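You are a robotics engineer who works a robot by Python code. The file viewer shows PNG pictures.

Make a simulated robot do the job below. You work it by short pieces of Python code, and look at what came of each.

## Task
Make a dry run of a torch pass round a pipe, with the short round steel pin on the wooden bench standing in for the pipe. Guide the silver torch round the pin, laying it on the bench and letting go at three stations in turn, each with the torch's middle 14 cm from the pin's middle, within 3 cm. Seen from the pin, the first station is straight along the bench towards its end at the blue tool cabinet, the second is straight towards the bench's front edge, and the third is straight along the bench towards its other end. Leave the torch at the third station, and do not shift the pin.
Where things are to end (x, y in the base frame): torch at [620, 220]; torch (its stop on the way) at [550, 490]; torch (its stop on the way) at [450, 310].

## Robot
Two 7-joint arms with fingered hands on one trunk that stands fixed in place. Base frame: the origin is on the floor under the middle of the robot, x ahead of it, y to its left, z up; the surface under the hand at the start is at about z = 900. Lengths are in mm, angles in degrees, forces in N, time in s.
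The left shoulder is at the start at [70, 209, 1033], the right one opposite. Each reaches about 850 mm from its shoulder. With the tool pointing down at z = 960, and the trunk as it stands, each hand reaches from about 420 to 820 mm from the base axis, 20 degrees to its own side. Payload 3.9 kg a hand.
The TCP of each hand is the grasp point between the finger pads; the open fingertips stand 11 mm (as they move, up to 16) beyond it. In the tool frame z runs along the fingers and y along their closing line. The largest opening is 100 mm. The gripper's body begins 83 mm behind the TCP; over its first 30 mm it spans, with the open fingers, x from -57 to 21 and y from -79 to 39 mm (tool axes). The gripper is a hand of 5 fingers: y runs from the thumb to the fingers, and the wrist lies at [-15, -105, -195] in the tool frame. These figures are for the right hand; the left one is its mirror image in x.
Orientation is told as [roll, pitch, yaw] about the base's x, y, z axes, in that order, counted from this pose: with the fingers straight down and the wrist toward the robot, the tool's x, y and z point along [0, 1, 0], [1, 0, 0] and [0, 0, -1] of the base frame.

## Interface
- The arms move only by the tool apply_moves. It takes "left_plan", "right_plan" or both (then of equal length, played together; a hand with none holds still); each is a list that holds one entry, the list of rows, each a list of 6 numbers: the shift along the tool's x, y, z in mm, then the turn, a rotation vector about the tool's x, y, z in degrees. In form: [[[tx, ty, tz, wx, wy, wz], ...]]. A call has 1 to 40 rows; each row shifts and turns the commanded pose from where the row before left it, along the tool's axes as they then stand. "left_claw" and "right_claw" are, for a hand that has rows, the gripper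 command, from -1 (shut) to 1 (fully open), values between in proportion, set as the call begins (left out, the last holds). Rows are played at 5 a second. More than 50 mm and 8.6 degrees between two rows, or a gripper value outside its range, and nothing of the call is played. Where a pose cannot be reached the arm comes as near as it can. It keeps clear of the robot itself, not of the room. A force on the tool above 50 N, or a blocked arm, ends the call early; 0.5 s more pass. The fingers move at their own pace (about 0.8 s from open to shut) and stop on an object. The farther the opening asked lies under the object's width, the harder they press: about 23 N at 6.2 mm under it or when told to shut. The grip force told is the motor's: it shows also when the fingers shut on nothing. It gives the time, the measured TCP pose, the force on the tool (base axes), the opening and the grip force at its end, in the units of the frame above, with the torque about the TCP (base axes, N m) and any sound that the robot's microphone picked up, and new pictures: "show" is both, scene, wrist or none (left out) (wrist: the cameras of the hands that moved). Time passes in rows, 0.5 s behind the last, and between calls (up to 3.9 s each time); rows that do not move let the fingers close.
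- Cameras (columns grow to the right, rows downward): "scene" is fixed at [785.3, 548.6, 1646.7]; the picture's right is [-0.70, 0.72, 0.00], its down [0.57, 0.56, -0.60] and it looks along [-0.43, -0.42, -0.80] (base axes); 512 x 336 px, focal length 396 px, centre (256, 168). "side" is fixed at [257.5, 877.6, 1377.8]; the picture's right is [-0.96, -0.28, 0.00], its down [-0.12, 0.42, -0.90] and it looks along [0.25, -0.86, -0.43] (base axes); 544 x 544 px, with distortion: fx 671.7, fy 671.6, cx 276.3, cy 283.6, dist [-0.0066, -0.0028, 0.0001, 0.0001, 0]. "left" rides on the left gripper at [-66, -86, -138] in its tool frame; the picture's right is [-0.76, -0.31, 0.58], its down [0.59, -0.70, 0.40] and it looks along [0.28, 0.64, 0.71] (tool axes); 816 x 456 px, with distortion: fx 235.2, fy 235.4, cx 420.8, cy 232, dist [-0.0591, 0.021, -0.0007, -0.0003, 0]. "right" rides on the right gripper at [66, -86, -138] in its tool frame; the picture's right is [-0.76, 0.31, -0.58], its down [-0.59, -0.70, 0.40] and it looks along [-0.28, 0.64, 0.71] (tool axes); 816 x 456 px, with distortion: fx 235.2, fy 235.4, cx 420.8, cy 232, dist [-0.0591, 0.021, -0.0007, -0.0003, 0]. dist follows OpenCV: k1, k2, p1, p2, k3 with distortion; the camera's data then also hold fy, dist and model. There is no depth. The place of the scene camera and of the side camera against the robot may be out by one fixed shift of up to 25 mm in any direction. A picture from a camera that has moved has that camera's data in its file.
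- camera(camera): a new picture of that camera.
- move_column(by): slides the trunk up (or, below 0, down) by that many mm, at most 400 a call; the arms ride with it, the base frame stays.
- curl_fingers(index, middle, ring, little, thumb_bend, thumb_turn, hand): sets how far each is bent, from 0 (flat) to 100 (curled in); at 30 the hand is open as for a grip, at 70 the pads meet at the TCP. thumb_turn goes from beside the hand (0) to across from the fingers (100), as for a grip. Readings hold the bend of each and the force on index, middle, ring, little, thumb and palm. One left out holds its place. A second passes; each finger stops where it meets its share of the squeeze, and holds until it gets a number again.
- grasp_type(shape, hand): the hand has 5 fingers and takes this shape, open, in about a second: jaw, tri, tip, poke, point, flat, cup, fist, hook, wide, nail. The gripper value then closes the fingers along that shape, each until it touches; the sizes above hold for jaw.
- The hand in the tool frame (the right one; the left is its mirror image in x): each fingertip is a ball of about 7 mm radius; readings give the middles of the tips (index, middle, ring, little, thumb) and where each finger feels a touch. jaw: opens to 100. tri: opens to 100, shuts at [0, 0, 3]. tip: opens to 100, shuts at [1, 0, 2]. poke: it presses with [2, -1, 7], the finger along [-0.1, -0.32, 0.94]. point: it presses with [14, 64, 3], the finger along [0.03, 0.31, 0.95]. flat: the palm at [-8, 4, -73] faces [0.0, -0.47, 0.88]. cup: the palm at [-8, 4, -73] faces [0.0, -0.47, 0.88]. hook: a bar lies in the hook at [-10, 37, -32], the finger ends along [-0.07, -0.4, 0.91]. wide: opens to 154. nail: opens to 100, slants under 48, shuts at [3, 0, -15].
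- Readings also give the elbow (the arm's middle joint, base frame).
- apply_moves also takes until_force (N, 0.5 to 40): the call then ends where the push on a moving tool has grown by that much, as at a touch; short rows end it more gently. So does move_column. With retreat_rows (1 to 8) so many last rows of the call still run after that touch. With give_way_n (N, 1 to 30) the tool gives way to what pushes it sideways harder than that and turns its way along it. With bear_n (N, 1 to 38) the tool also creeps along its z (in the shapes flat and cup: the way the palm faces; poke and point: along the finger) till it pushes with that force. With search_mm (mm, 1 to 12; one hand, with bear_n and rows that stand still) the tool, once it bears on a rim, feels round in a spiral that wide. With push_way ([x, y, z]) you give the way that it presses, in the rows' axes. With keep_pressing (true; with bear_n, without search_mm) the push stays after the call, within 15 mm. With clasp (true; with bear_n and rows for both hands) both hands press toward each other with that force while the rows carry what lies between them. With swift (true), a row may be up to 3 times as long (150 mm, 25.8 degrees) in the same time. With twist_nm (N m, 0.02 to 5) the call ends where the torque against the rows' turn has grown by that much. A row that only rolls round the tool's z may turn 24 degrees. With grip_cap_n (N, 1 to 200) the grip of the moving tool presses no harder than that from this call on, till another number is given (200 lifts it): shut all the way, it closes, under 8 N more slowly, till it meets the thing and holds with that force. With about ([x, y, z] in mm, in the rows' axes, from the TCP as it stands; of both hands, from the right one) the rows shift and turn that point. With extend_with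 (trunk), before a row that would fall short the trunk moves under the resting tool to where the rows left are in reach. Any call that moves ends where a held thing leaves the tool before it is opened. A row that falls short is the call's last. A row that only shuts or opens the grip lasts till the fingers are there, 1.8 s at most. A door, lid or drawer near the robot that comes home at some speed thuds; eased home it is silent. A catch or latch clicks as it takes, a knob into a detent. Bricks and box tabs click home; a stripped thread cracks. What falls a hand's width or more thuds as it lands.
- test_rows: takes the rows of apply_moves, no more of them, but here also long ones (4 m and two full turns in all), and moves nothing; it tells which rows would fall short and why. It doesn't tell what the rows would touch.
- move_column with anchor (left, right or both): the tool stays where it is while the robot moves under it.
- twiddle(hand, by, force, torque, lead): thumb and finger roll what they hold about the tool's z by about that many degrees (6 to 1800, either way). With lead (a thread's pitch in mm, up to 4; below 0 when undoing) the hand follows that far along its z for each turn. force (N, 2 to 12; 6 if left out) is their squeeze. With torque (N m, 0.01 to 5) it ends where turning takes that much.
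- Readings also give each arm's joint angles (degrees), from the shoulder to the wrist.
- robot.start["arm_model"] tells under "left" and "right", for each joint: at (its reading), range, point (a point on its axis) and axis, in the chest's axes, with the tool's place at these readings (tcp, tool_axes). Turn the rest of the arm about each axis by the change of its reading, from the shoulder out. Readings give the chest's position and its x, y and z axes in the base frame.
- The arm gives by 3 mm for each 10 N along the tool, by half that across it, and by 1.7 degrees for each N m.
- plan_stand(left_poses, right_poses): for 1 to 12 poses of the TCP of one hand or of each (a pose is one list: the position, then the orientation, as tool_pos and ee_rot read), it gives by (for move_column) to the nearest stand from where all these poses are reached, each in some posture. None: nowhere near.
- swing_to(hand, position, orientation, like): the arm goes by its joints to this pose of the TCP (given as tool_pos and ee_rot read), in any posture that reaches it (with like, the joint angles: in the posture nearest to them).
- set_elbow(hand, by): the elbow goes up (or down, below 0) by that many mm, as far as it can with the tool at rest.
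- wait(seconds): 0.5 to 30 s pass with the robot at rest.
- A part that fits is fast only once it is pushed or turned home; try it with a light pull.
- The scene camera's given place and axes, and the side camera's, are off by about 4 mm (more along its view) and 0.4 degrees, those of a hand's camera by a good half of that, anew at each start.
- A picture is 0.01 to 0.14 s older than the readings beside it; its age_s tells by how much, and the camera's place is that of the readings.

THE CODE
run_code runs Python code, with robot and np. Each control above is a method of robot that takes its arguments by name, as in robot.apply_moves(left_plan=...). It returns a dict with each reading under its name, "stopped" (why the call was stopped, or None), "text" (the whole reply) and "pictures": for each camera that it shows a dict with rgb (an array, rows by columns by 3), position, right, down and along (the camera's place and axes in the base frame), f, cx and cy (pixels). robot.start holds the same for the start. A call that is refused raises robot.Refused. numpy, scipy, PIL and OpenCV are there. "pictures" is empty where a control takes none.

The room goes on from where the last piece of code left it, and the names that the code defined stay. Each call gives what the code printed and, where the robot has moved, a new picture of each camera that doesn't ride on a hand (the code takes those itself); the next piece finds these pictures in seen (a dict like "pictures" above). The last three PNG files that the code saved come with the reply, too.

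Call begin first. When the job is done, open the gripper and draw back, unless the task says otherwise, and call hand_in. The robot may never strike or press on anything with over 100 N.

Request:
begin()

```text
The code runs in /workdir/runs/start0.
time_s: 0.0
left_tool_pos: [407.3, 440.4, 1211.5]
left_ee_rot: [0.1, 0.0, 26.8]
left_wrist_force: [-0.7, 0.0, 0.6]
left_moment: [-0.02, 0.0, 0.01]
left_opening: 100.0
left_finger_force: 0.0
left_shape: jaw
left_bend: [30.0, 30.0, 30.0, 30.0, 30.0, 98.0]
left_finger forces: [0.0, 0.0, 0.0, 0.1, 0.1, 0.0]
left_fingertips: [[-6.2, 55.5, 0.5], [11.1, 56.8, 3.6], [27.6, 59.0, -0.3], [42.7, 53.9, -20.2], [0.4, -58.3, 3.2]]
left_joint angles: [169.6, 71.8, 63.3, 90.4, -35.2, -144.3, 91.3]
left_elbow: [105.0, 475.6, 1143.4]
right_tool_pos: [529.3, -0.3, 1102.0]
right_ee_rot: [0.0, 0.1, 26.7]
right_wrist_force: [0.5, 0.0, 0.3]
right_moment: [0.03, -0.01, 0.0]
right_opening: 99.8
right_finger_force: 0.0
right_shape: jaw
right_bend: [30.0, 30.0, 30.0, 30.0, 30.0, 98.0]
right_finger forces: [0.0, 0.0, 0.1, 0.1, 0.1, 0.0]
right_fingertips: [[5.3, 55.1, -0.2], [-11.7, 57.2, 3.1], [-28.3, 57.6, 0.5], [-43.3, 53.2, -20.9], [0.5, -58.3, 3.3]]
right_joint angles: [143.1, 28.9, 67.6, 91.4, 94.9, 75.8, -169.0]
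right_elbow: [238.5, -324.7, 1240.5]
trunk travel left (down, up): [-675.0, 165.0]
chest position: [-0.5, -0.1, 1032.5]
chest axes: [[1.0, 0.0, 0.0], [0.0, 1.0, 0.0], [0.0, 0.0, 1.0]]
at 0 s; pictures: scene, side
```

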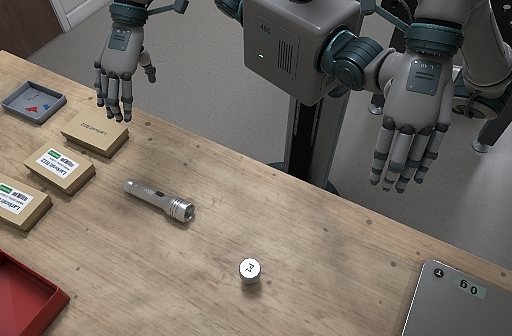

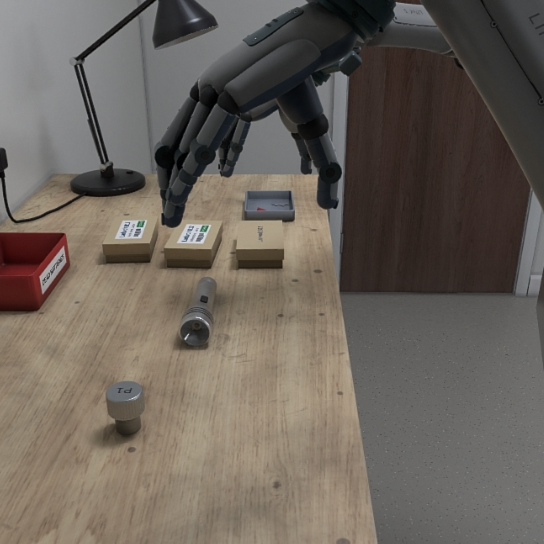

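```python
from PIL import Image
import cv2, json
print(robot.start.keys())
for k,p in robot.start['pictures'].items():
    print(k,{a:b for a,b in p.items() if a!='rgb'})
print(robot.start['arm_model'])
def save(p,name,scale=1,crop=None):
    im=Image.fromarray(np.asarray(p['rgb']).astype(np.uint8))
    if crop: im=im.crop(crop)
    if scale!=1: im=im.resize((int(im.width*scale),int(im.height*scale)),Image.LANCZOS)
    im.save(name)
r=robot.camera(camera='left'); print(r.keys()); pl=r['pictures']['left']; save(pl,'left.png',1.5)
print({a:b for a,b in pl.items() if a!='rgb'})
r=robot.camera(camera='right'); pr=r['pictures']['right']; save(pr,'right.png',1.5)
save(robot.start['pictures']['scene'],'scene.png',3)
```

```text
dict_keys(['stopped', 'text', 'time_s', 'left_tool_pos', 'left_ee_rot', 'left_wrist_force', 'left_moment', 'left_opening', 'left_finger_force', 'left_shape', 'left_bend', 'left_finger forces', 'left_fingertips', 'left_joint angles', 'left_elbow', 'right_tool_pos', 'right_ee_rot', 'right_wrist_force', 'right_moment', 'right_opening', 'right_finger_force', 'right_shape', 'right_bend', 'right_finger forces', 'right_fingertips', 'right_joint angles', 'right_elbow', 'trunk travel left (down, up)', 'chest position', 'chest axes', 'pictures', 'arm_model'])
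scene {'position': array([ 785.3,  548.6, 1646.7]), 'right': array([-0.697,  0.717,  0.   ]), 'down': array([ 0.5745,  0.5585, -0.5983]), 'along': array([-0.429 , -0.417 , -0.8013]), 'f': 396.3, 'cx': 256.0, 'cy': 168.0, 'age_s': 0.026}
right {'position': array([ 424.9,   19.7, 1242.5]), 'right': array([ 0.6147, -0.5388,  0.5761]), 'down': array([-0.3632, -0.8417, -0.3997]), 'along': array([ 0.7002,  0.0365, -0.713 ]), 'f': 235.2, 'cx': 420.8, 'cy': 232.0, 'fy': 235.4, 'dist': array([-0.0591,  0.021 , -0.0007, -0.0003,  0.    ]), 'model': 'radial', 'age_s': 0.021}
left {'position': array([ 358.5,  342.9, 1351.1]), 'right': array([ 0.0668, -0.8147, -0.576 ]), 'down': array([-0.8928,  0.2089, -0.3991]), 'along': array([ 0.4454,  0.5409, -0.7134]), 'f': 235.2, 'cx': 420.8, 'cy': 232.0, 'fy': 235.4, 'dist': array([-0.0591,  0.021 , -0.0007, -0.0003,  0.    ]), 'model': 'radial', 'age_s': 0.04}
side {'position': array([ 257.5,  877.6, 1377.8]), 'right': array([-0.9594, -0.2822,  0.    ]), 'down': array([-0.1227,  0.4171, -0.9005]), 'along': array([ 0.2541, -0.8639, -0.4348]), 'f': 671.7, 'cx': 276.3, 'cy': 283.6, 'fy': 671.6, 'dist': array([-0.0066, -0.0028,  0.0001,  0.0001,  0.    ]), 'model': 'radial', 'age_s': 0.025}
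{'left': {'at': [169.6, 71.76, 63.35, 90.36, -35.23, -144.27, 91.25], 'range': [[-66.0, 170.0], [-23.0, 147.0], [-147.0, 147.0], [2.0, 144.0], [-164.0, 164.0], [-164.0, 164.0], [-172.0, 172.0]], 'point': [[70.0, 139.5, 0.0], [70.0, 208.7, 0.0], [74.9, 290.8, 26.6], [103.9, 474.1, 111.1], [169.8, 471.4, 201.4], [305.9, 405.9, 373.7], [335.4, 420.8, 329.7]], 'axis': [[0.0, -1.0, 0.0], [-0.9836, 0.0, 0.1806], [-0.0565, -0.9497, -0.3079], [0.8021, 0.1404, -0.5804], [-0.5941, 0.2858, -0.7519], [-0.8946, -0.4299, -0.1217], [-0.5375, -0.271, 0.7985]], 'slides': [False, False, False, False, False, False, False], 'tcp': [406.6, 439.9, 178.7], 'tool_axes': [[-0.4502, 0.8929, 0.0], [0.8929, 0.4502, 0.0002], [0.0002, 0.0, -1.0]]}, 'right': {'at': [143.1, 28.91, 67.62, 91.38, 94.86, 75.77, -168.97], 'range': [[-66.0, 170.0], [-23.0, 147.0], [-147.0, 147.0], [2.0, 144.0], [-164.0, 164.0], [-164.0, 164.0], [-172.0, 172.0]], 'point': [[70.0, -139.5, 0.0], [70.0, -208.8, 0.0], [115.4, -250.5, 60.5], [238.4, -324.0, 205.5], [314.8, -249.3, 238.4], [443.1, -61.3, 264.1], [472.7, -46.4, 220.2]], 'axis': [[0.0, -1.0, 0.0], [0.7996, 0.0, -0.6005], [0.5257, -0.4834, 0.7], [-0.6289, 0.3333, 0.7024], [0.5601, 0.8209, 0.1119], [-0.2313, 0.8352, -0.499], [0.538, 0.271, -0.7982]], 'slides': [False, False, False, False, False, False, False], 'tcp': [530.5, -0.5, 69.2], 'tool_axes': [[-0.4498, 0.8931, 0.0001], [0.8931, 0.4498, 0.0008], [0.0007, 0.0004, -1.0]]}}
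dict_keys(['stopped', 'text', 'taken', 'pictures'])
{'position': array([ 358.5,  342.9, 1351.1]), 'right': array([ 0.0668, -0.8147, -0.576 ]), 'down': array([-0.8928,  0.2089, -0.3991]), 'along': array([ 0.4454,  0.5409, -0.7134]), 'f': 235.2, 'cx': 420.8, 'cy': 232.0, 'fy': 235.4, 'dist': array([-0.0591,  0.021 , -0.0007, -0.0003,  0.    ]), 'model': 'radial', 'age_s': 0.04}
at 0 s; pictures: left.png, right.png, scene.png
```

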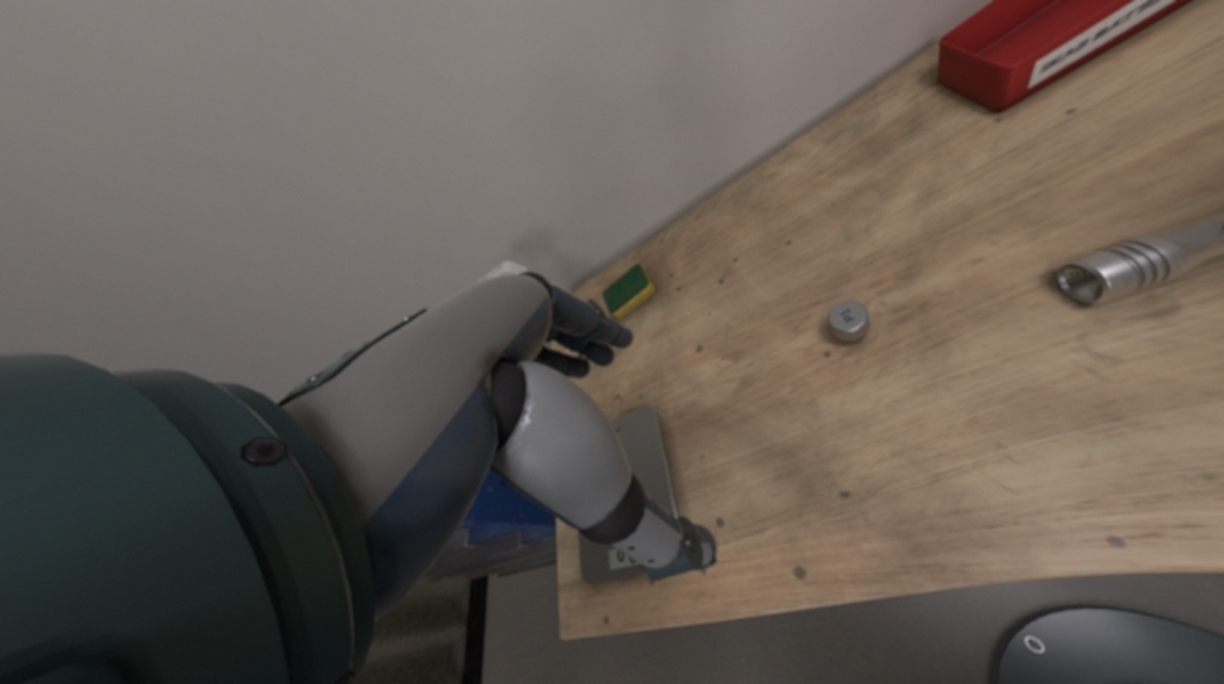

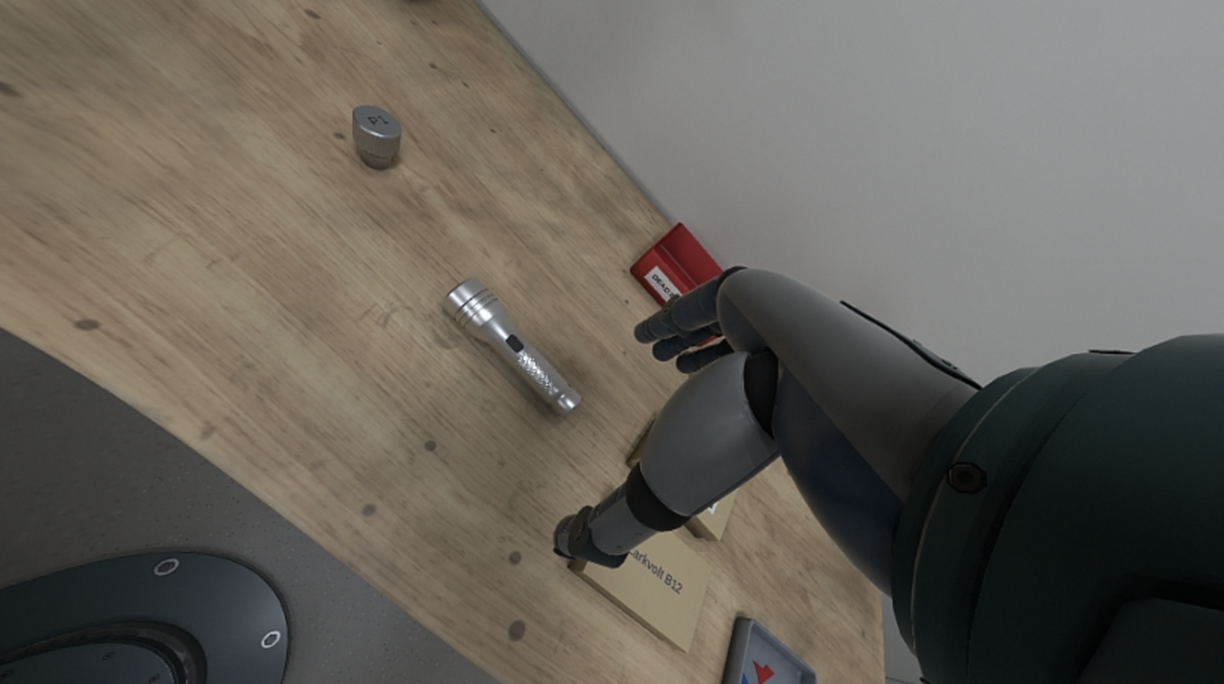

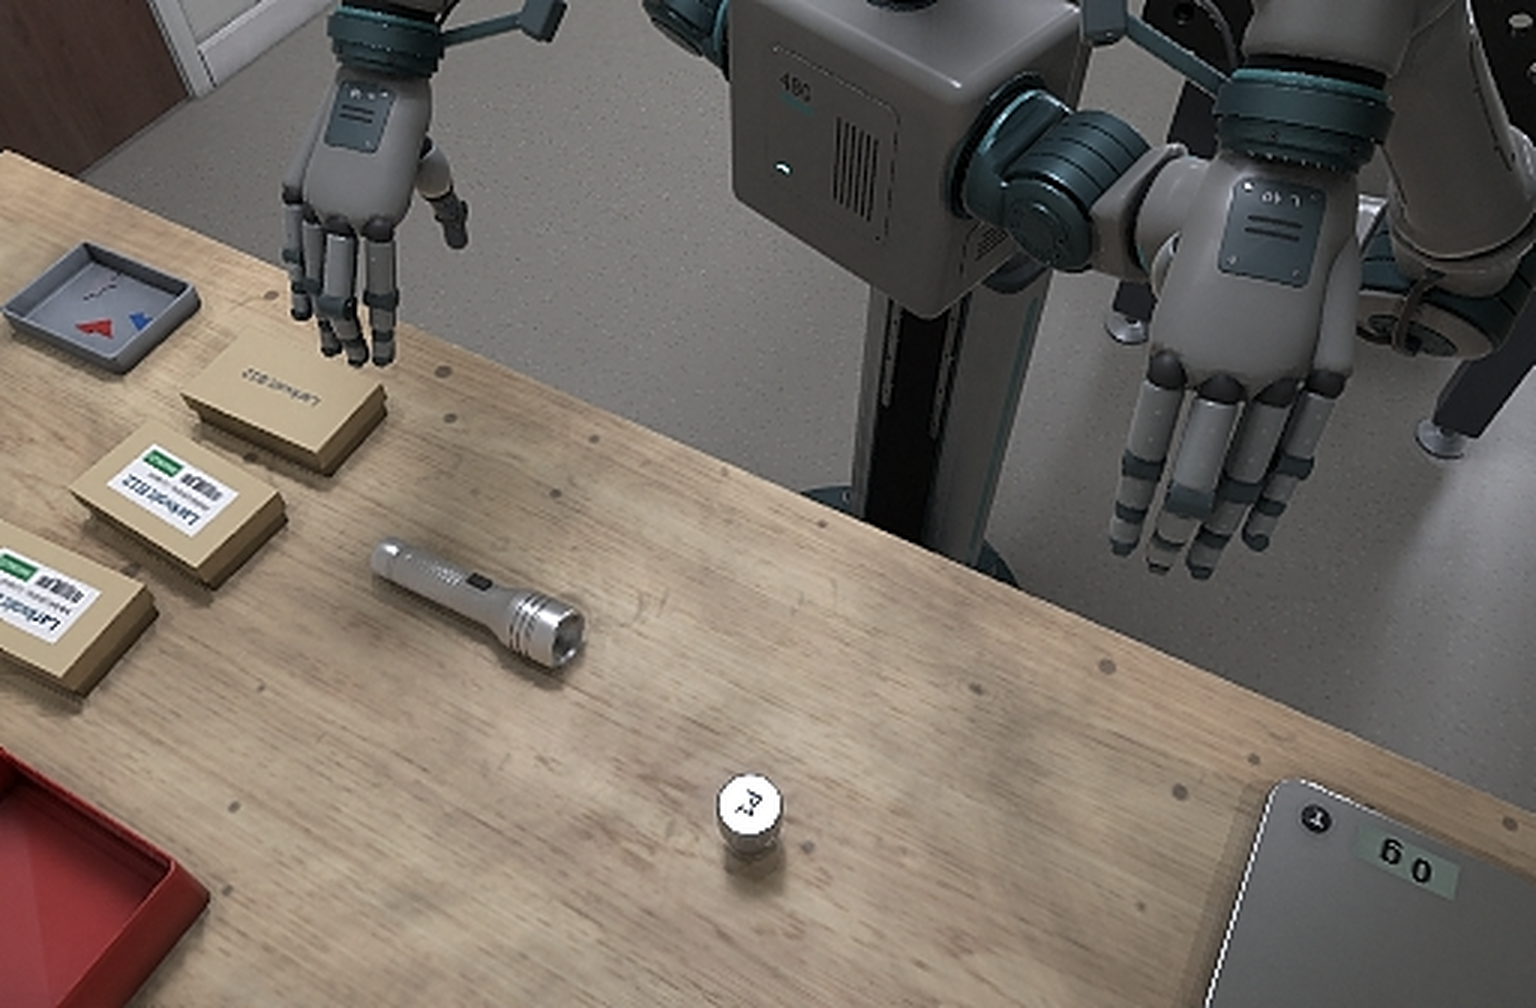

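```python
def ray(p,u,v):
    if 'dist' in p:
        K=np.array([[p['f'],0,p['cx']],[0,p.get('fy',p['f']),p['cy']],[0,0,1]])
        xy=cv2.undistortPointsIter(np.array([[[u,v]]],float),K,np.array(p['dist'],float),None,None,(cv2.TERM_CRITERIA_COUNT|cv2.TERM_CRITERIA_EPS,100,1e-9))[0,0]
    else:
        xy=np.array([(u-p['cx'])/p['f'],(v-p['cy'])/p['f']])
    d=np.array(p['along'])+xy[0]*np.array(p['right'])+xy[1]*np.array(p['down'])
    return np.array(p['position'],float),d/np.linalg.norm(d)
def onz(p,u,v,z):
    o,d=ray(p,u,v); return o+d*(z-o[2])/d[2]
def proj(p,X):
    X=np.atleast_2d(X)-p['position']
    c=np.stack([X@p['right'],X@p['down'],X@p['along']],1)
    x=c[:,0]/c[:,2];y=c[:,1]/c[:,2]
    if 'dist' in p:
        k1,k2,p1,p2,k3=p['dist'];r2=x*x+y*y;f=1+k1*r2+k2*r2*r2+k3*r2**3
        x,y=x*f+2*p1*x*y+p2*(r2+2*x*x),y*f+p1*(r2+2*y*y)+2*p2*x*y
    return np.stack([p['cx']+p['f']*x,p['cy']+p.get('fy',p['f'])*y],1)
def tri(*obs):
    A=np.zeros((3,3));b=np.zeros(3);rs=[]
    for p,u,v in obs:
        o,d=ray(p,u,v);M=np.eye(3)-np.outer(d,d);A+=M;b+=M@o;rs.append((o,M))
    X=np.linalg.solve(A,b)
    return X.round(1),[round(float(np.linalg.norm(M@(X-o))),1) for o,M in rs]
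ps=robot.start['pictures']['scene'];pd=robot.start['pictures']['side']
print('pin top hand',tri((pl,848/1.5,319/1.5),(pr,377/1.5,122/1.5)))
print('pin top fixed',tri((ps,750/3,804/3),(pd,125,390)))
print('torch lens hand',tri((pl,1079/1.5,284/1.5),(pr,461/1.5,291/1.5)))
print('torch lens fixed',tri((ps,568/3,638/3),(pd,196,333)))
print('button',tri((ps,479/3,581/3),(pd,204,298)), onz(pr,515/1.5,343/1.5,927))
print('knot',tri((pl,1116/1.5,541/1.5),(pr,87/1.5,324/1.5)), tri((pl,844/1.5,494/1.5),(ps,1180/3,792/3)))
for u,v in [(561,639),(800,611),(1200,572)]: print('edge L',onz(pl,u/1.5,v/1.5,900))
for u,v in [(0,329),(250,500),(480,680)]: print('edge R',onz(pr,u/1.5,v/1.5,900))
for u,v in [(6,150),(800,494),(1530,802)]: print('edge S',onz(ps,u/3,v/3,900))
save(pr,'r.png',5,(270,160,420,300));save(pd,'d.png',4,(80,250,280,460));save(ps,'s.png',6,(100,150,280,310))
```

```text
pin top hand (array([579.1, 347.6, 951.8]), [4.6, 4.6])
pin top fixed (array([587. , 340.6, 955.6]), [0.3, 0.3])
torch lens hand (array([576.2, 167.6, 926.3]), [4.4, 4.4])
torch lens fixed (array([581.3, 156. , 926.5]), [1.0, 1.0])
button (array([598.9,  82.6, 940.6]), [0.7, 0.7]) [601.1154536   99.41520779 927.        ]
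knot (array([371. , 218.3, 905.1]), [3.1, 3.1]) (array([383.7, 455.6, 901.1]), [68.7, 68.7])
edge L [199.08123814 770.50860973 900.        ]
edge L [285.39319309 445.57848644 900.        ]
edge L [355.70924139 191.96487688 900.        ]
edge R [352.44513702 225.7221587  900.        ]
edge R [390.27005216  78.49070414 900.        ]
edge R [ 442.24751988 -118.31139766  900.        ]
edge S [ 601.56772877 -700.99514928  900.        ]
edge S [360.88145644 171.25021483 900.        ]
edge S [210.92683209 691.88161099 900.        ]
at 0 s; pictures: r.png, d.png, s.png
```

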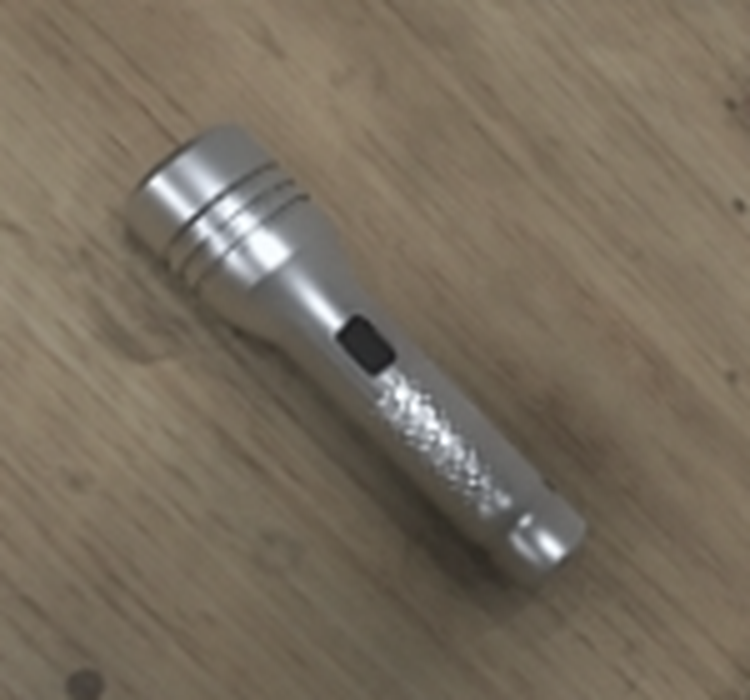

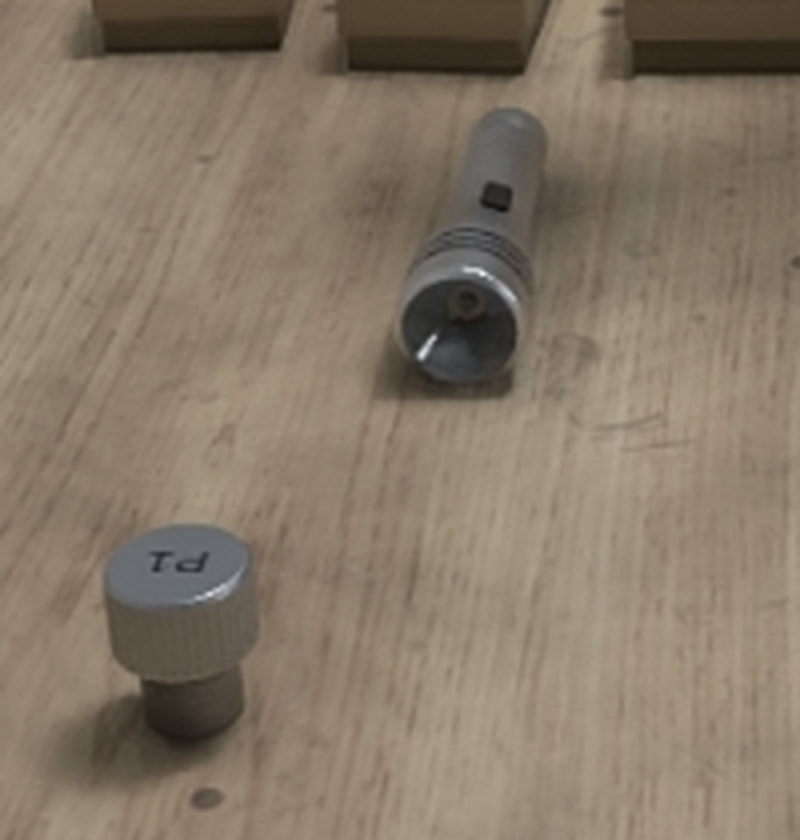

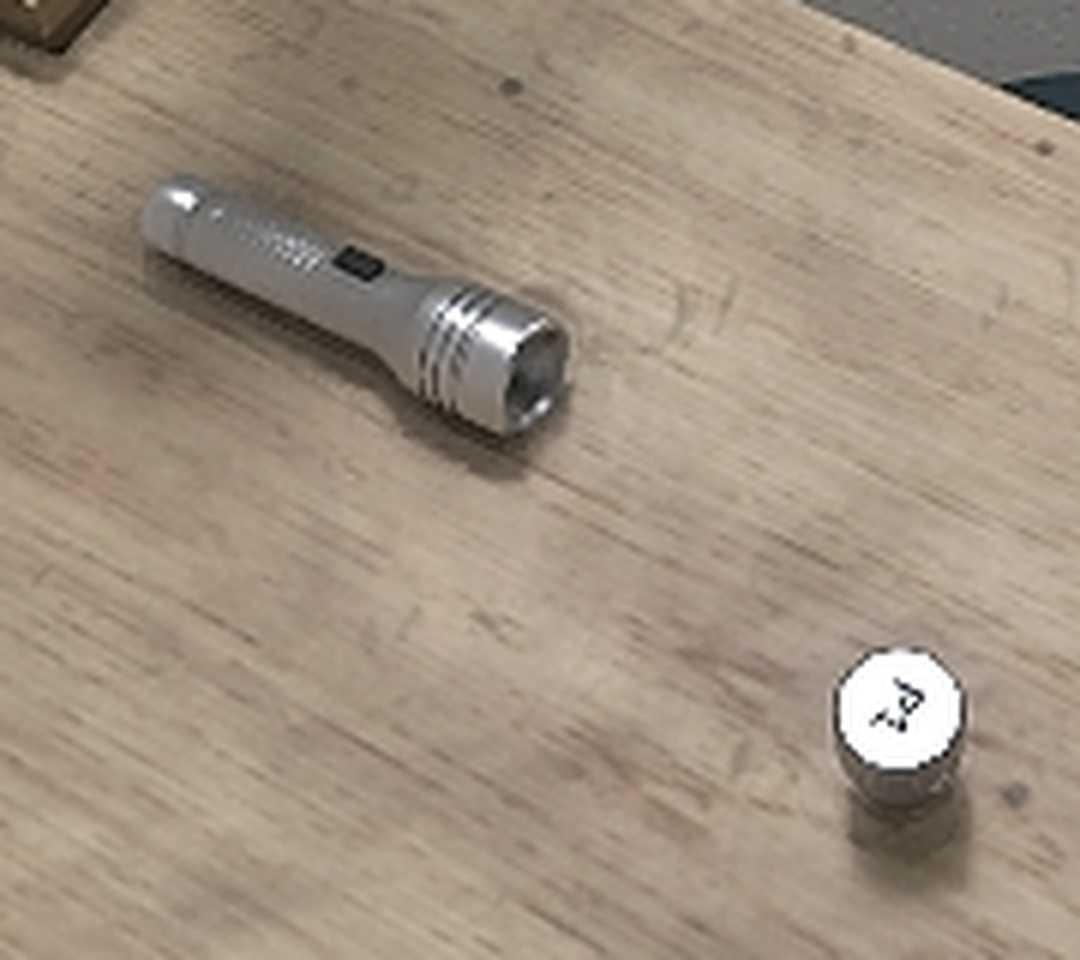

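```python
from scipy.spatial.transform import Rotation as Rot
R0=np.array([[0,1,0],[1,0,0],[0,0,-1]],float).T
def RM(rpy): return Rot.from_euler('xyz',rpy,degrees=True).as_matrix()@R0
S=dict(robot.start)
def upd(r):
    S.update({k:v for k,v in r.items() if k!='pictures'}); return r
def pose(h): return np.array(S[h+'_tool_pos'],float),RM(S[h+'_ee_rot'])
def rows_path(p,R,way,step=25,astep=5):
    rows=[]
    for q,rpy in way:
        q=np.array(q,float);Q=R if rpy is None else RM(rpy)
        w=Rot.from_matrix(R.T@Q).as_rotvec(degrees=True)
        n=max(1,int(np.ceil(max(np.linalg.norm(q-p)/step,np.linalg.norm(w)/astep))))
        d=(q-p)/n;dR=Rot.from_rotvec(w/n,degrees=True).as_matrix()
        for i in range(n):
            rows.append([float(x) for x in list(R.T@d)+list(w/n)]);R=R@dR
        p=q
    return rows
def brief(h):
    print('t',S['time_s'],'stop',S['stopped'],'pos',S[h+'_tool_pos'],'rot',S[h+'_ee_rot'],'F',S[h+'_wrist_force'],'M',S[h+'_moment'],'open',S[h+'_opening'],'grip',S[h+'_finger_force'],'ff',S[h+'_finger forces'],'elbow',S[h+'_elbow'],'J',S[h+'_joint angles'])
def go(h,way,step=25,astep=5,claw=None,**kw):
    p,R=pose(h);rows=rows_path(p,R,way,step,astep)
    a={h+'_plan':[rows]}
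    if claw is not None:a[h+'_claw']=claw
    r=upd(robot.apply_moves(**a,**kw));brief(h);return r
def test(h,way,step=50,astep=8):
    p,R=pose(h);rows=rows_path(p,R,way,step,astep)
    r=robot.test_rows(**{h+'_plan':[rows]});print(len(rows),r['text'])
test('right',[((500,-280,1130),(0,0,10))])
test('left',[((598,92,1050),(0,0,15)),((598,92,917),None),((598,92,1000),None),((448,313,1000),None),((546,485,1000),None),((546,485,917),None),((546,485,1000),None),((448,313,1000),None),((448,313,917),None),((448,313,1000),None),((620,215,1000),None),((620,215,917),None)],step=200)
```

```text
6 right hand would fall short: row 3, 4, 5, 6 (row 3: joint 7 at its end (1 is at the shoulder); short by 40.0 mm and 2.0 degrees; another posture of the arm reaches the last pose; with extend_with the robot looks for a place from which the rows are in reach)
right fingertips at the last pose, as now bent (base frame): [[554.0, -265.0, 1130.0], [559.0, -281.0, 1126.0], [562.0, -298.0, 1130.0], [561.0, -313.0, 1151.0], [444.0, -290.0, 1127.0]]
15 every row is in reach
left fingertips at the last pose, as now bent (base frame): [[674.0, 222.0, 918.0], [672.0, 239.0, 914.0], [668.0, 256.0, 918.0], [660.0, 269.0, 939.0], [563.0, 199.0, 915.0]]
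at 0 s; pictures: scene, side
```

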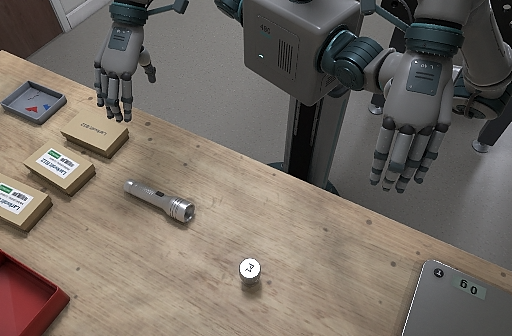

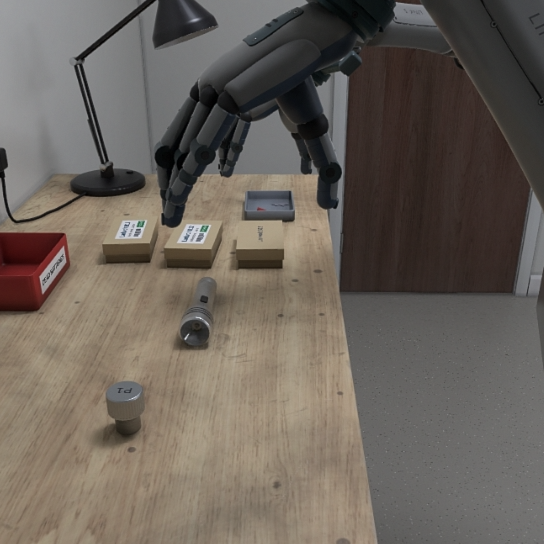

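```python
for q,y in [((500,-280,1130),-20),((500,-280,1102),-30),((500,-280,1130),26),((500,-280,1130),45),((530,-220,1102),-10),((450,-250,1102),-10)]:
    print(q,y);test('right',[(q,(0,0,y))],step=25,astep=5)
```

```text
(500, -280, 1130) -20
12 every row is in reach
right fingertips at the last pose, as now bent (base frame): [[555.0, -293.0, 1130.0], [551.0, -310.0, 1126.0], [545.0, -326.0, 1130.0], [536.0, -339.0, 1151.0], [447.0, -260.0, 1127.0]]
(500, -280, 1102) -30
12 every row is in reach
right fingertips at the last pose, as now bent (base frame): [[552.0, -302.0, 1102.0], [545.0, -318.0, 1098.0], [537.0, -333.0, 1102.0], [526.0, -344.0, 1123.0], [451.0, -251.0, 1099.0]]
(500, -280, 1130) 26
12 right hand would fall short: row 2, 3, 4, 5, 6, 7, 8, 9, 10, 11, 12 (row 2: joint 7 at its end (1 is at the shoulder); short by 6.0 mm and 0.0 degrees; another posture of the arm reaches the last pose; with extend_with the robot looks for a place from which the rows are in reach)
right fingertips at the last pose, as now bent (base frame): [[548.0, -251.0, 1130.0], [557.0, -265.0, 1126.0], [565.0, -280.0, 1130.0], [568.0, -296.0, 1151.0], [449.0, -306.0, 1127.0]]
(500, -280, 1130) 45
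12 right hand would fall short: row 2, 3, 4, 5, 6, 7, 8, 9, 10, 11, 12 (row 2: joint 7 at its end (1 is at the shoulder); short by 24.0 mm and 2.0 degrees; another posture of the arm reaches the last pose; with extend_with the robot looks for a place from which the rows are in reach)
right fingertips at the last pose, as now bent (base frame): [[536.0, -237.0, 1130.0], [549.0, -248.0, 1126.0], [561.0, -260.0, 1130.0], [569.0, -273.0, 1151.0], [460.0, -321.0, 1127.0]]
(530, -220, 1102) -10
9 every row is in reach
right fingertips at the last pose, as now bent (base frame): [[587.0, -224.0, 1103.0], [586.0, -241.0, 1099.0], [583.0, -258.0, 1103.0], [576.0, -272.0, 1124.0], [474.0, -210.0, 1099.0]]
(450, -250, 1102) -10
11 every row is in reach
right fingertips at the last pose, as now bent (base frame): [[507.0, -254.0, 1102.0], [506.0, -271.0, 1098.0], [503.0, -288.0, 1102.0], [496.0, -302.0, 1123.0], [394.0, -240.0, 1099.0]]
at 0 s; pictures: scene, side
```

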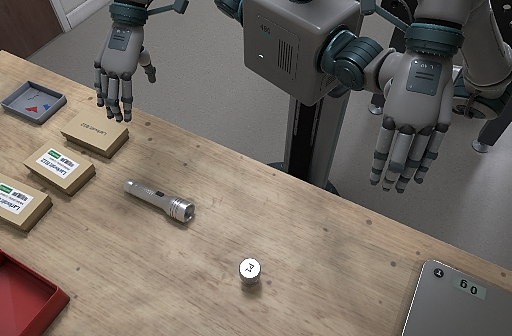

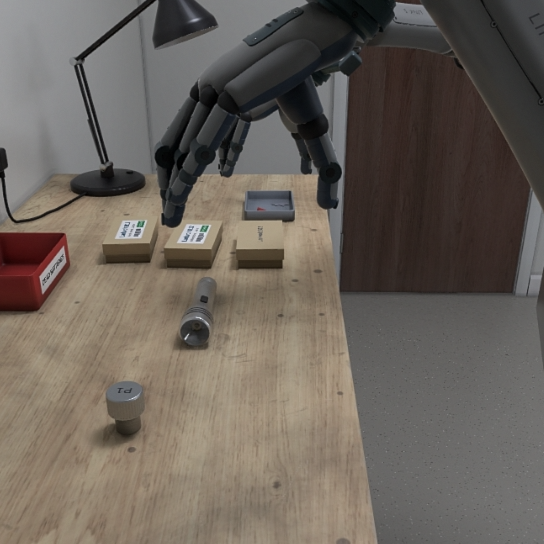

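```python
go('right',[((480,-280,1130),(0,0,-20))])
r=go('left',[((560,380,1080),(0,0,15))],show='wrist');pa=r['pictures']['left'];save(pa,'a.png',1.5)
r=go('left',[((590,200,1050),(0,0,15))],show='wrist');pb=r['pictures']['left'];save(pb,'b.png',1.5)
r=go('left',[((598,85,1020),(0,0,15))],show='wrist');pc=r['pictures']['left'];save(pc,'c.png',1.5)
print(S['chest position'])
```

```text
t 2.9 stop None pos [482.1, -280.5, 1127.4] rot [0.3, 0.0, -20.1] F [0.9, 0.6, 0.6] M [0.03, -0.02, 0.01] open 99.8 grip 0.2 ff [0.0, 0.1, 0.0, 0.0, 0.1, 0.1] elbow [142.1, -449.5, 1175.2] J [159.1, 61.7, 59.4, 105.8, 58.1, 114.1, -161.7]
t 5.3 stop None pos [560.2, 381.3, 1079.1] rot [-0.1, 0.0, 15.2] F [-0.3, 0.5, -0.4] M [0.02, -0.03, -0.01] open 100.0 grip 0.0 ff [0.1, 0.0, 0.0, 0.1, 0.0, 0.1] elbow [165.8, 468.3, 1124.2] J [137.9, 68.1, 70.3, 91.2, -62.4, -102.1, 67.0]
t 7.4 stop None pos [588.8, 198.0, 1051.2] rot [0.0, 0.0, 14.8] F [0.5, -0.7, 0.3] M [-0.01, -0.01, -0.02] open 100.0 grip 0.0 ff [0.0, 0.0, 0.0, 0.1, 0.0, 0.0] elbow [230.2, 400.7, 1175.8] J [134.0, 47.5, 68.6, 95.8, -63.0, -96.6, 89.3]
t 8.8 stop None pos [599.6, 86.0, 1018.4] rot [0.0, 0.0, 14.8] F [0.1, 0.1, -0.3] M [0.0, -0.05, 0.01] open 100.0 grip 0.0 ff [0.0, 0.0, 0.0, 0.1, 0.1, 0.1] elbow [274.9, 333.2, 1192.8] J [130.5, 30.7, 68.1, 91.3, -63.1, -93.3, 100.3]
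[0.9, 0.9, 1031.6]
at 9 s; pictures: scene, side, a.png, b.png, c.png
```

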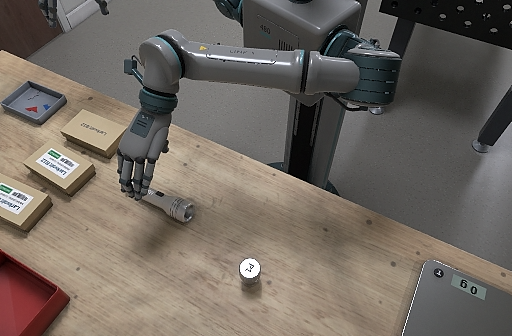

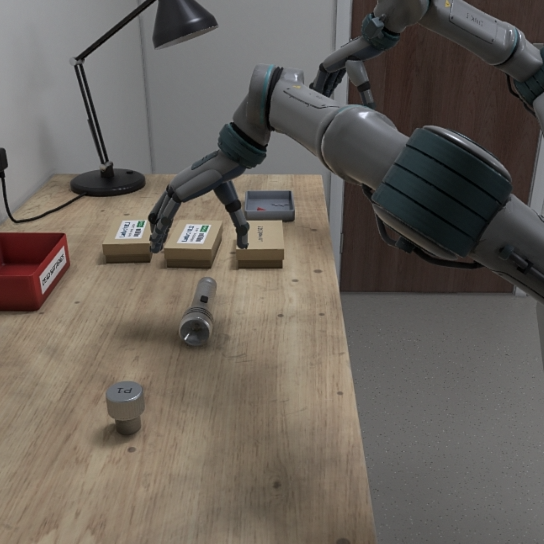

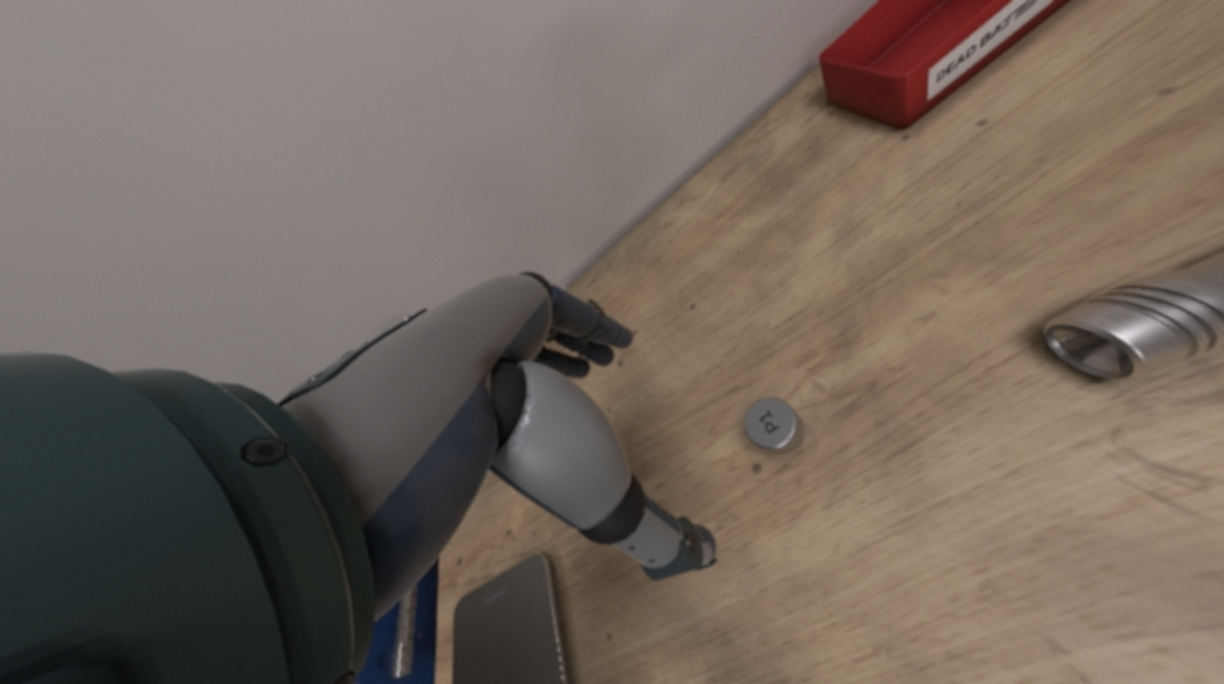

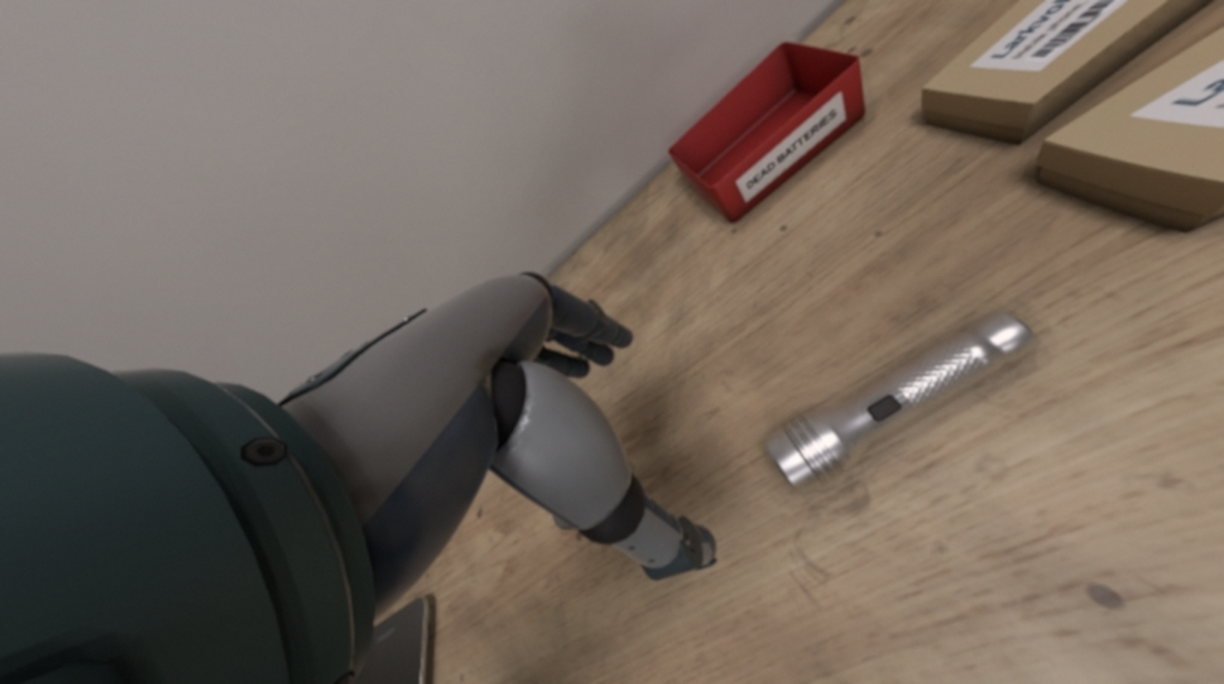

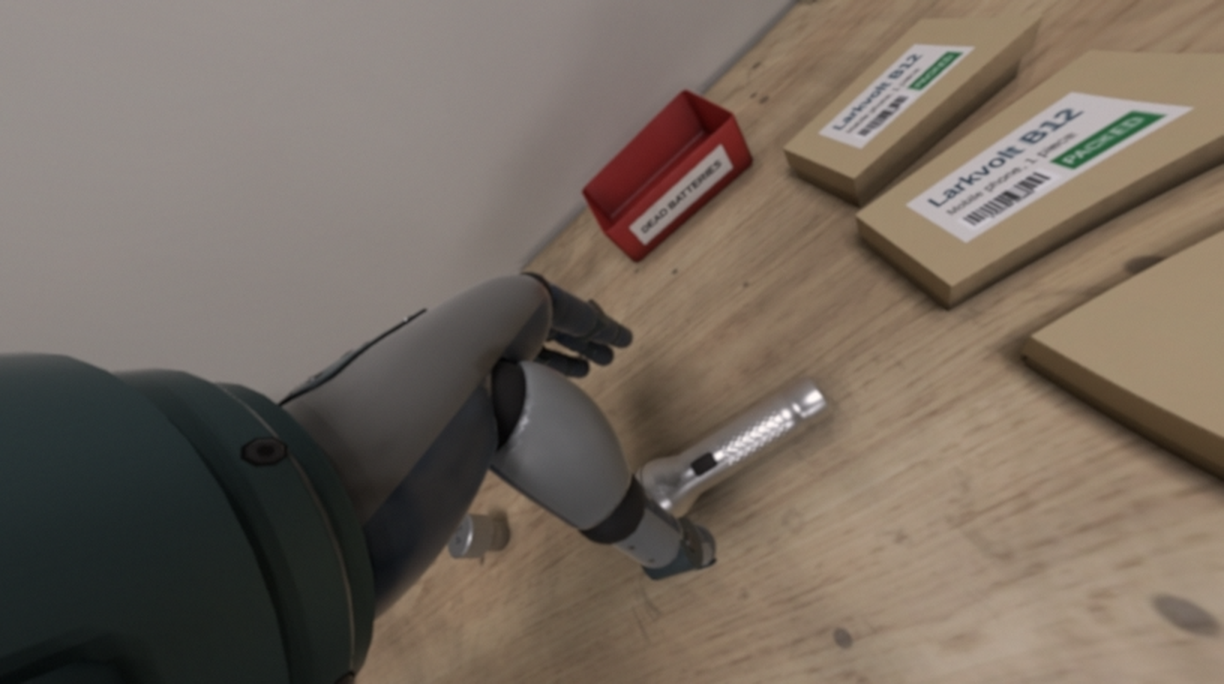

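```python
k=1/1.5
print('pin',tri((pl,848*k,319*k),(pa,770*k,423*k),(pr,377*k,122*k),(pc,460*k,537*k)))
print('pin L',tri((pl,848*k,319*k),(pa,770*k,423*k),(pc,460*k,537*k)))
print('button',tri((pb,884*k,408*k),(pc,704*k,464*k)),tri((pb,884*k,408*k),(pc,704*k,464*k),(pr,515*k,343*k)))
print('knot',tri((pb,1105*k,596*k),(pc,842*k,637*k)),tri((pb,1105*k,596*k),(pc,842*k,637*k),(pr,430*k,445*k)))
print('knot2',tri((pb,878*k,234*k),(pc,745*k,284*k),(pa,1166*k,91*k)))
print('knot3',tri((pb,783*k,228*k),(pc,674*k,271*k),(pa,982*k,123*k)))
print('knot4',tri((pl,828*k,353*k),(pa,757*k,468*k),(pr,339*k,135*k)))
for z in (915,920):
    print(z,'tail',onz(pb,1024*k,324*k,z),onz(pc,820*k,392*k,z),onz(pr,573*k,405*k,z))
for z in (920,925):
    print(z,'head',onz(pb,780*k,463*k,z),onz(pa,1086*k,350*k,z),onz(pr,461*k,291*k,z))
save(pb,'b.png',5,(490,190,710,340));save(pc,'c.png',6,(410,230,580,370))
```

```text
pin (array([579.8, 348.2, 948.7]), [3.8, 0.6, 5.7, 2.1])
pin L (array([579.1, 348.4, 945.7]), [1.8, 1.3, 0.6])
button (array([590.4,  93.1, 935.1]), [0.1, 0.1]) (array([589.6,  93.1, 942.5]), [1.2, 3.0, 3.2])
knot (array([491.2,  49.1, 902.9]), [0.2, 0.2]) (array([492.6,  50.3, 909.9]), [0.9, 2.4, 2.3])
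knot2 (array([740.2,  32.7, 899.2]), [0.7, 0.4, 0.4])
knot3 (array([799.1,  94.9, 898.7]), [0.7, 0.4, 0.6])
knot4 (array([560.2, 377.7, 907.9]), [2.2, 1.4, 3.5])
915 tail [620.16910243   4.56144296 915.        ] [619.24719335  11.41770224 915.        ] [627.3235717   15.69284027 915.        ]
920 tail [618.37068469   6.52682091 920.        ] [617.45683561  11.20549117 920.        ] [624.23313549  15.75401829 920.        ]
920 head [578.09725123 166.46772957 920.        ] [575.35203386 166.45339383 920.        ] [584.15773649 171.54777848 920.        ]
925 head [577.04574435 165.46684438 925.        ] [573.97779442 168.60874021 925.        ] [581.6886243  169.19354936 925.        ]
at 9 s; pictures: b.png, c.png
```

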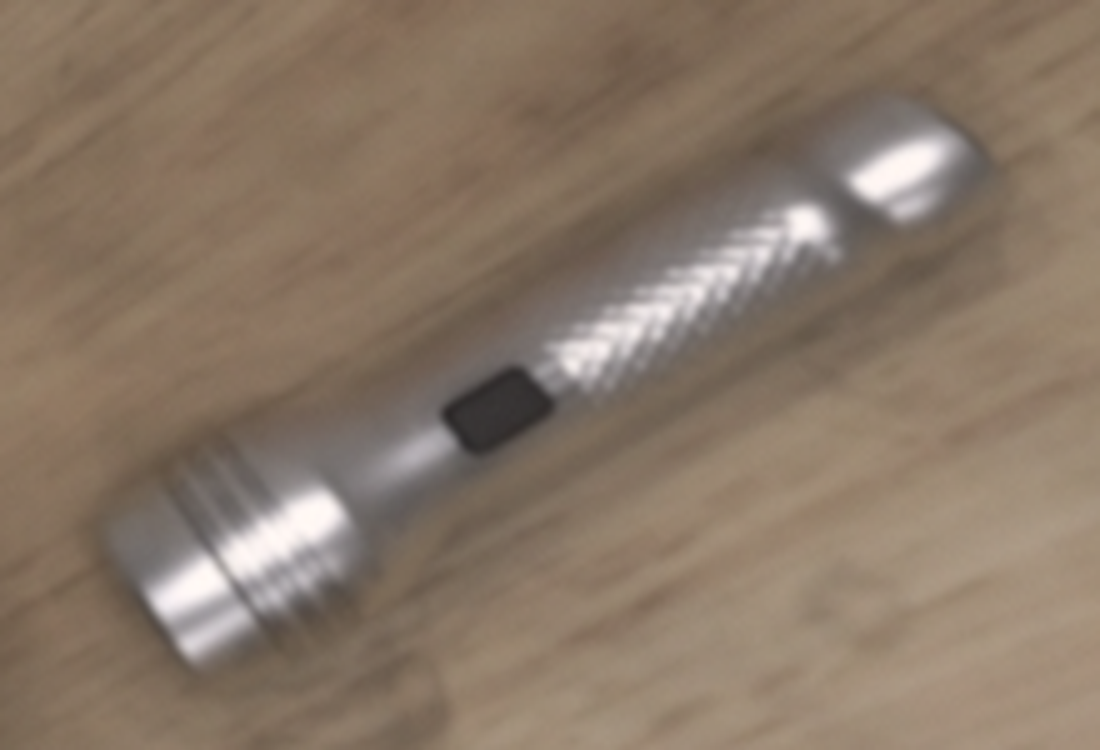

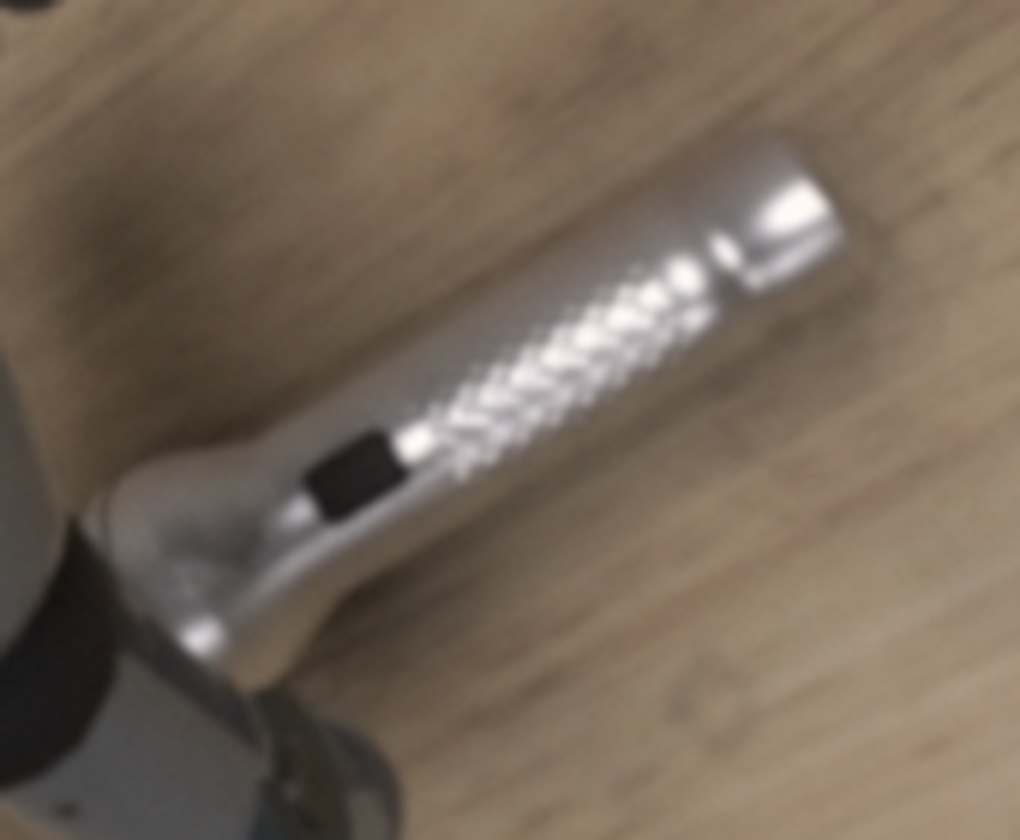

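```python
A=np.array([-np.sin(np.radians(15.2)),np.cos(np.radians(15.2)),0]);B=np.array([A[1],-A[0],0])
T0=np.array([598,88,0.]);g=T0-5*A
upd(robot.grasp_type(shape='tri',hand='left'));print(S['left_fingertips'])
r=go('left',[((g[0],g[1],965),(0,0,15.2))],step=12,claw=0.3,show='wrist');pe=r['pictures']['left'];save(pe,'a.png',1.5)
print(S['left_fingertips'],S['left_bend'])
r=robot.camera(camera='side');save(r['pictures']['side'],'d.png',4,(100,180,320,380))
```

```text
[[-8.1, 54.8, 0.0], [9.0, 57.2, 3.7], [24.7, -16.1, -35.2], [34.2, -13.3, -42.3], [0.4, -58.3, 3.2]]
t 11.1 stop None pos [597.9, 84.8, 966.4] rot [0.0, 0.1, 15.3] F [-0.6, 0.0, -0.6] M [0.0, 0.03, 0.01] open 65.7 grip 0.1 ff [0.1, 0.0, 0.0, 0.1, 0.1, 0.0] elbow [286.5, 338.4, 1182.3] J [127.0, 31.6, 65.4, 96.4, -70.0, -88.5, 104.6]
[[-7.7, 38.3, 4.2], [8.2, 38.5, 4.0], [23.8, -16.2, -41.4], [32.4, -16.1, -48.9], [0.1, -39.4, 3.3]] [43.0, 44.0, 93.0, 96.0, 44.0, 99.0]
at 11 s; pictures: scene, side, a.png, d.png
```

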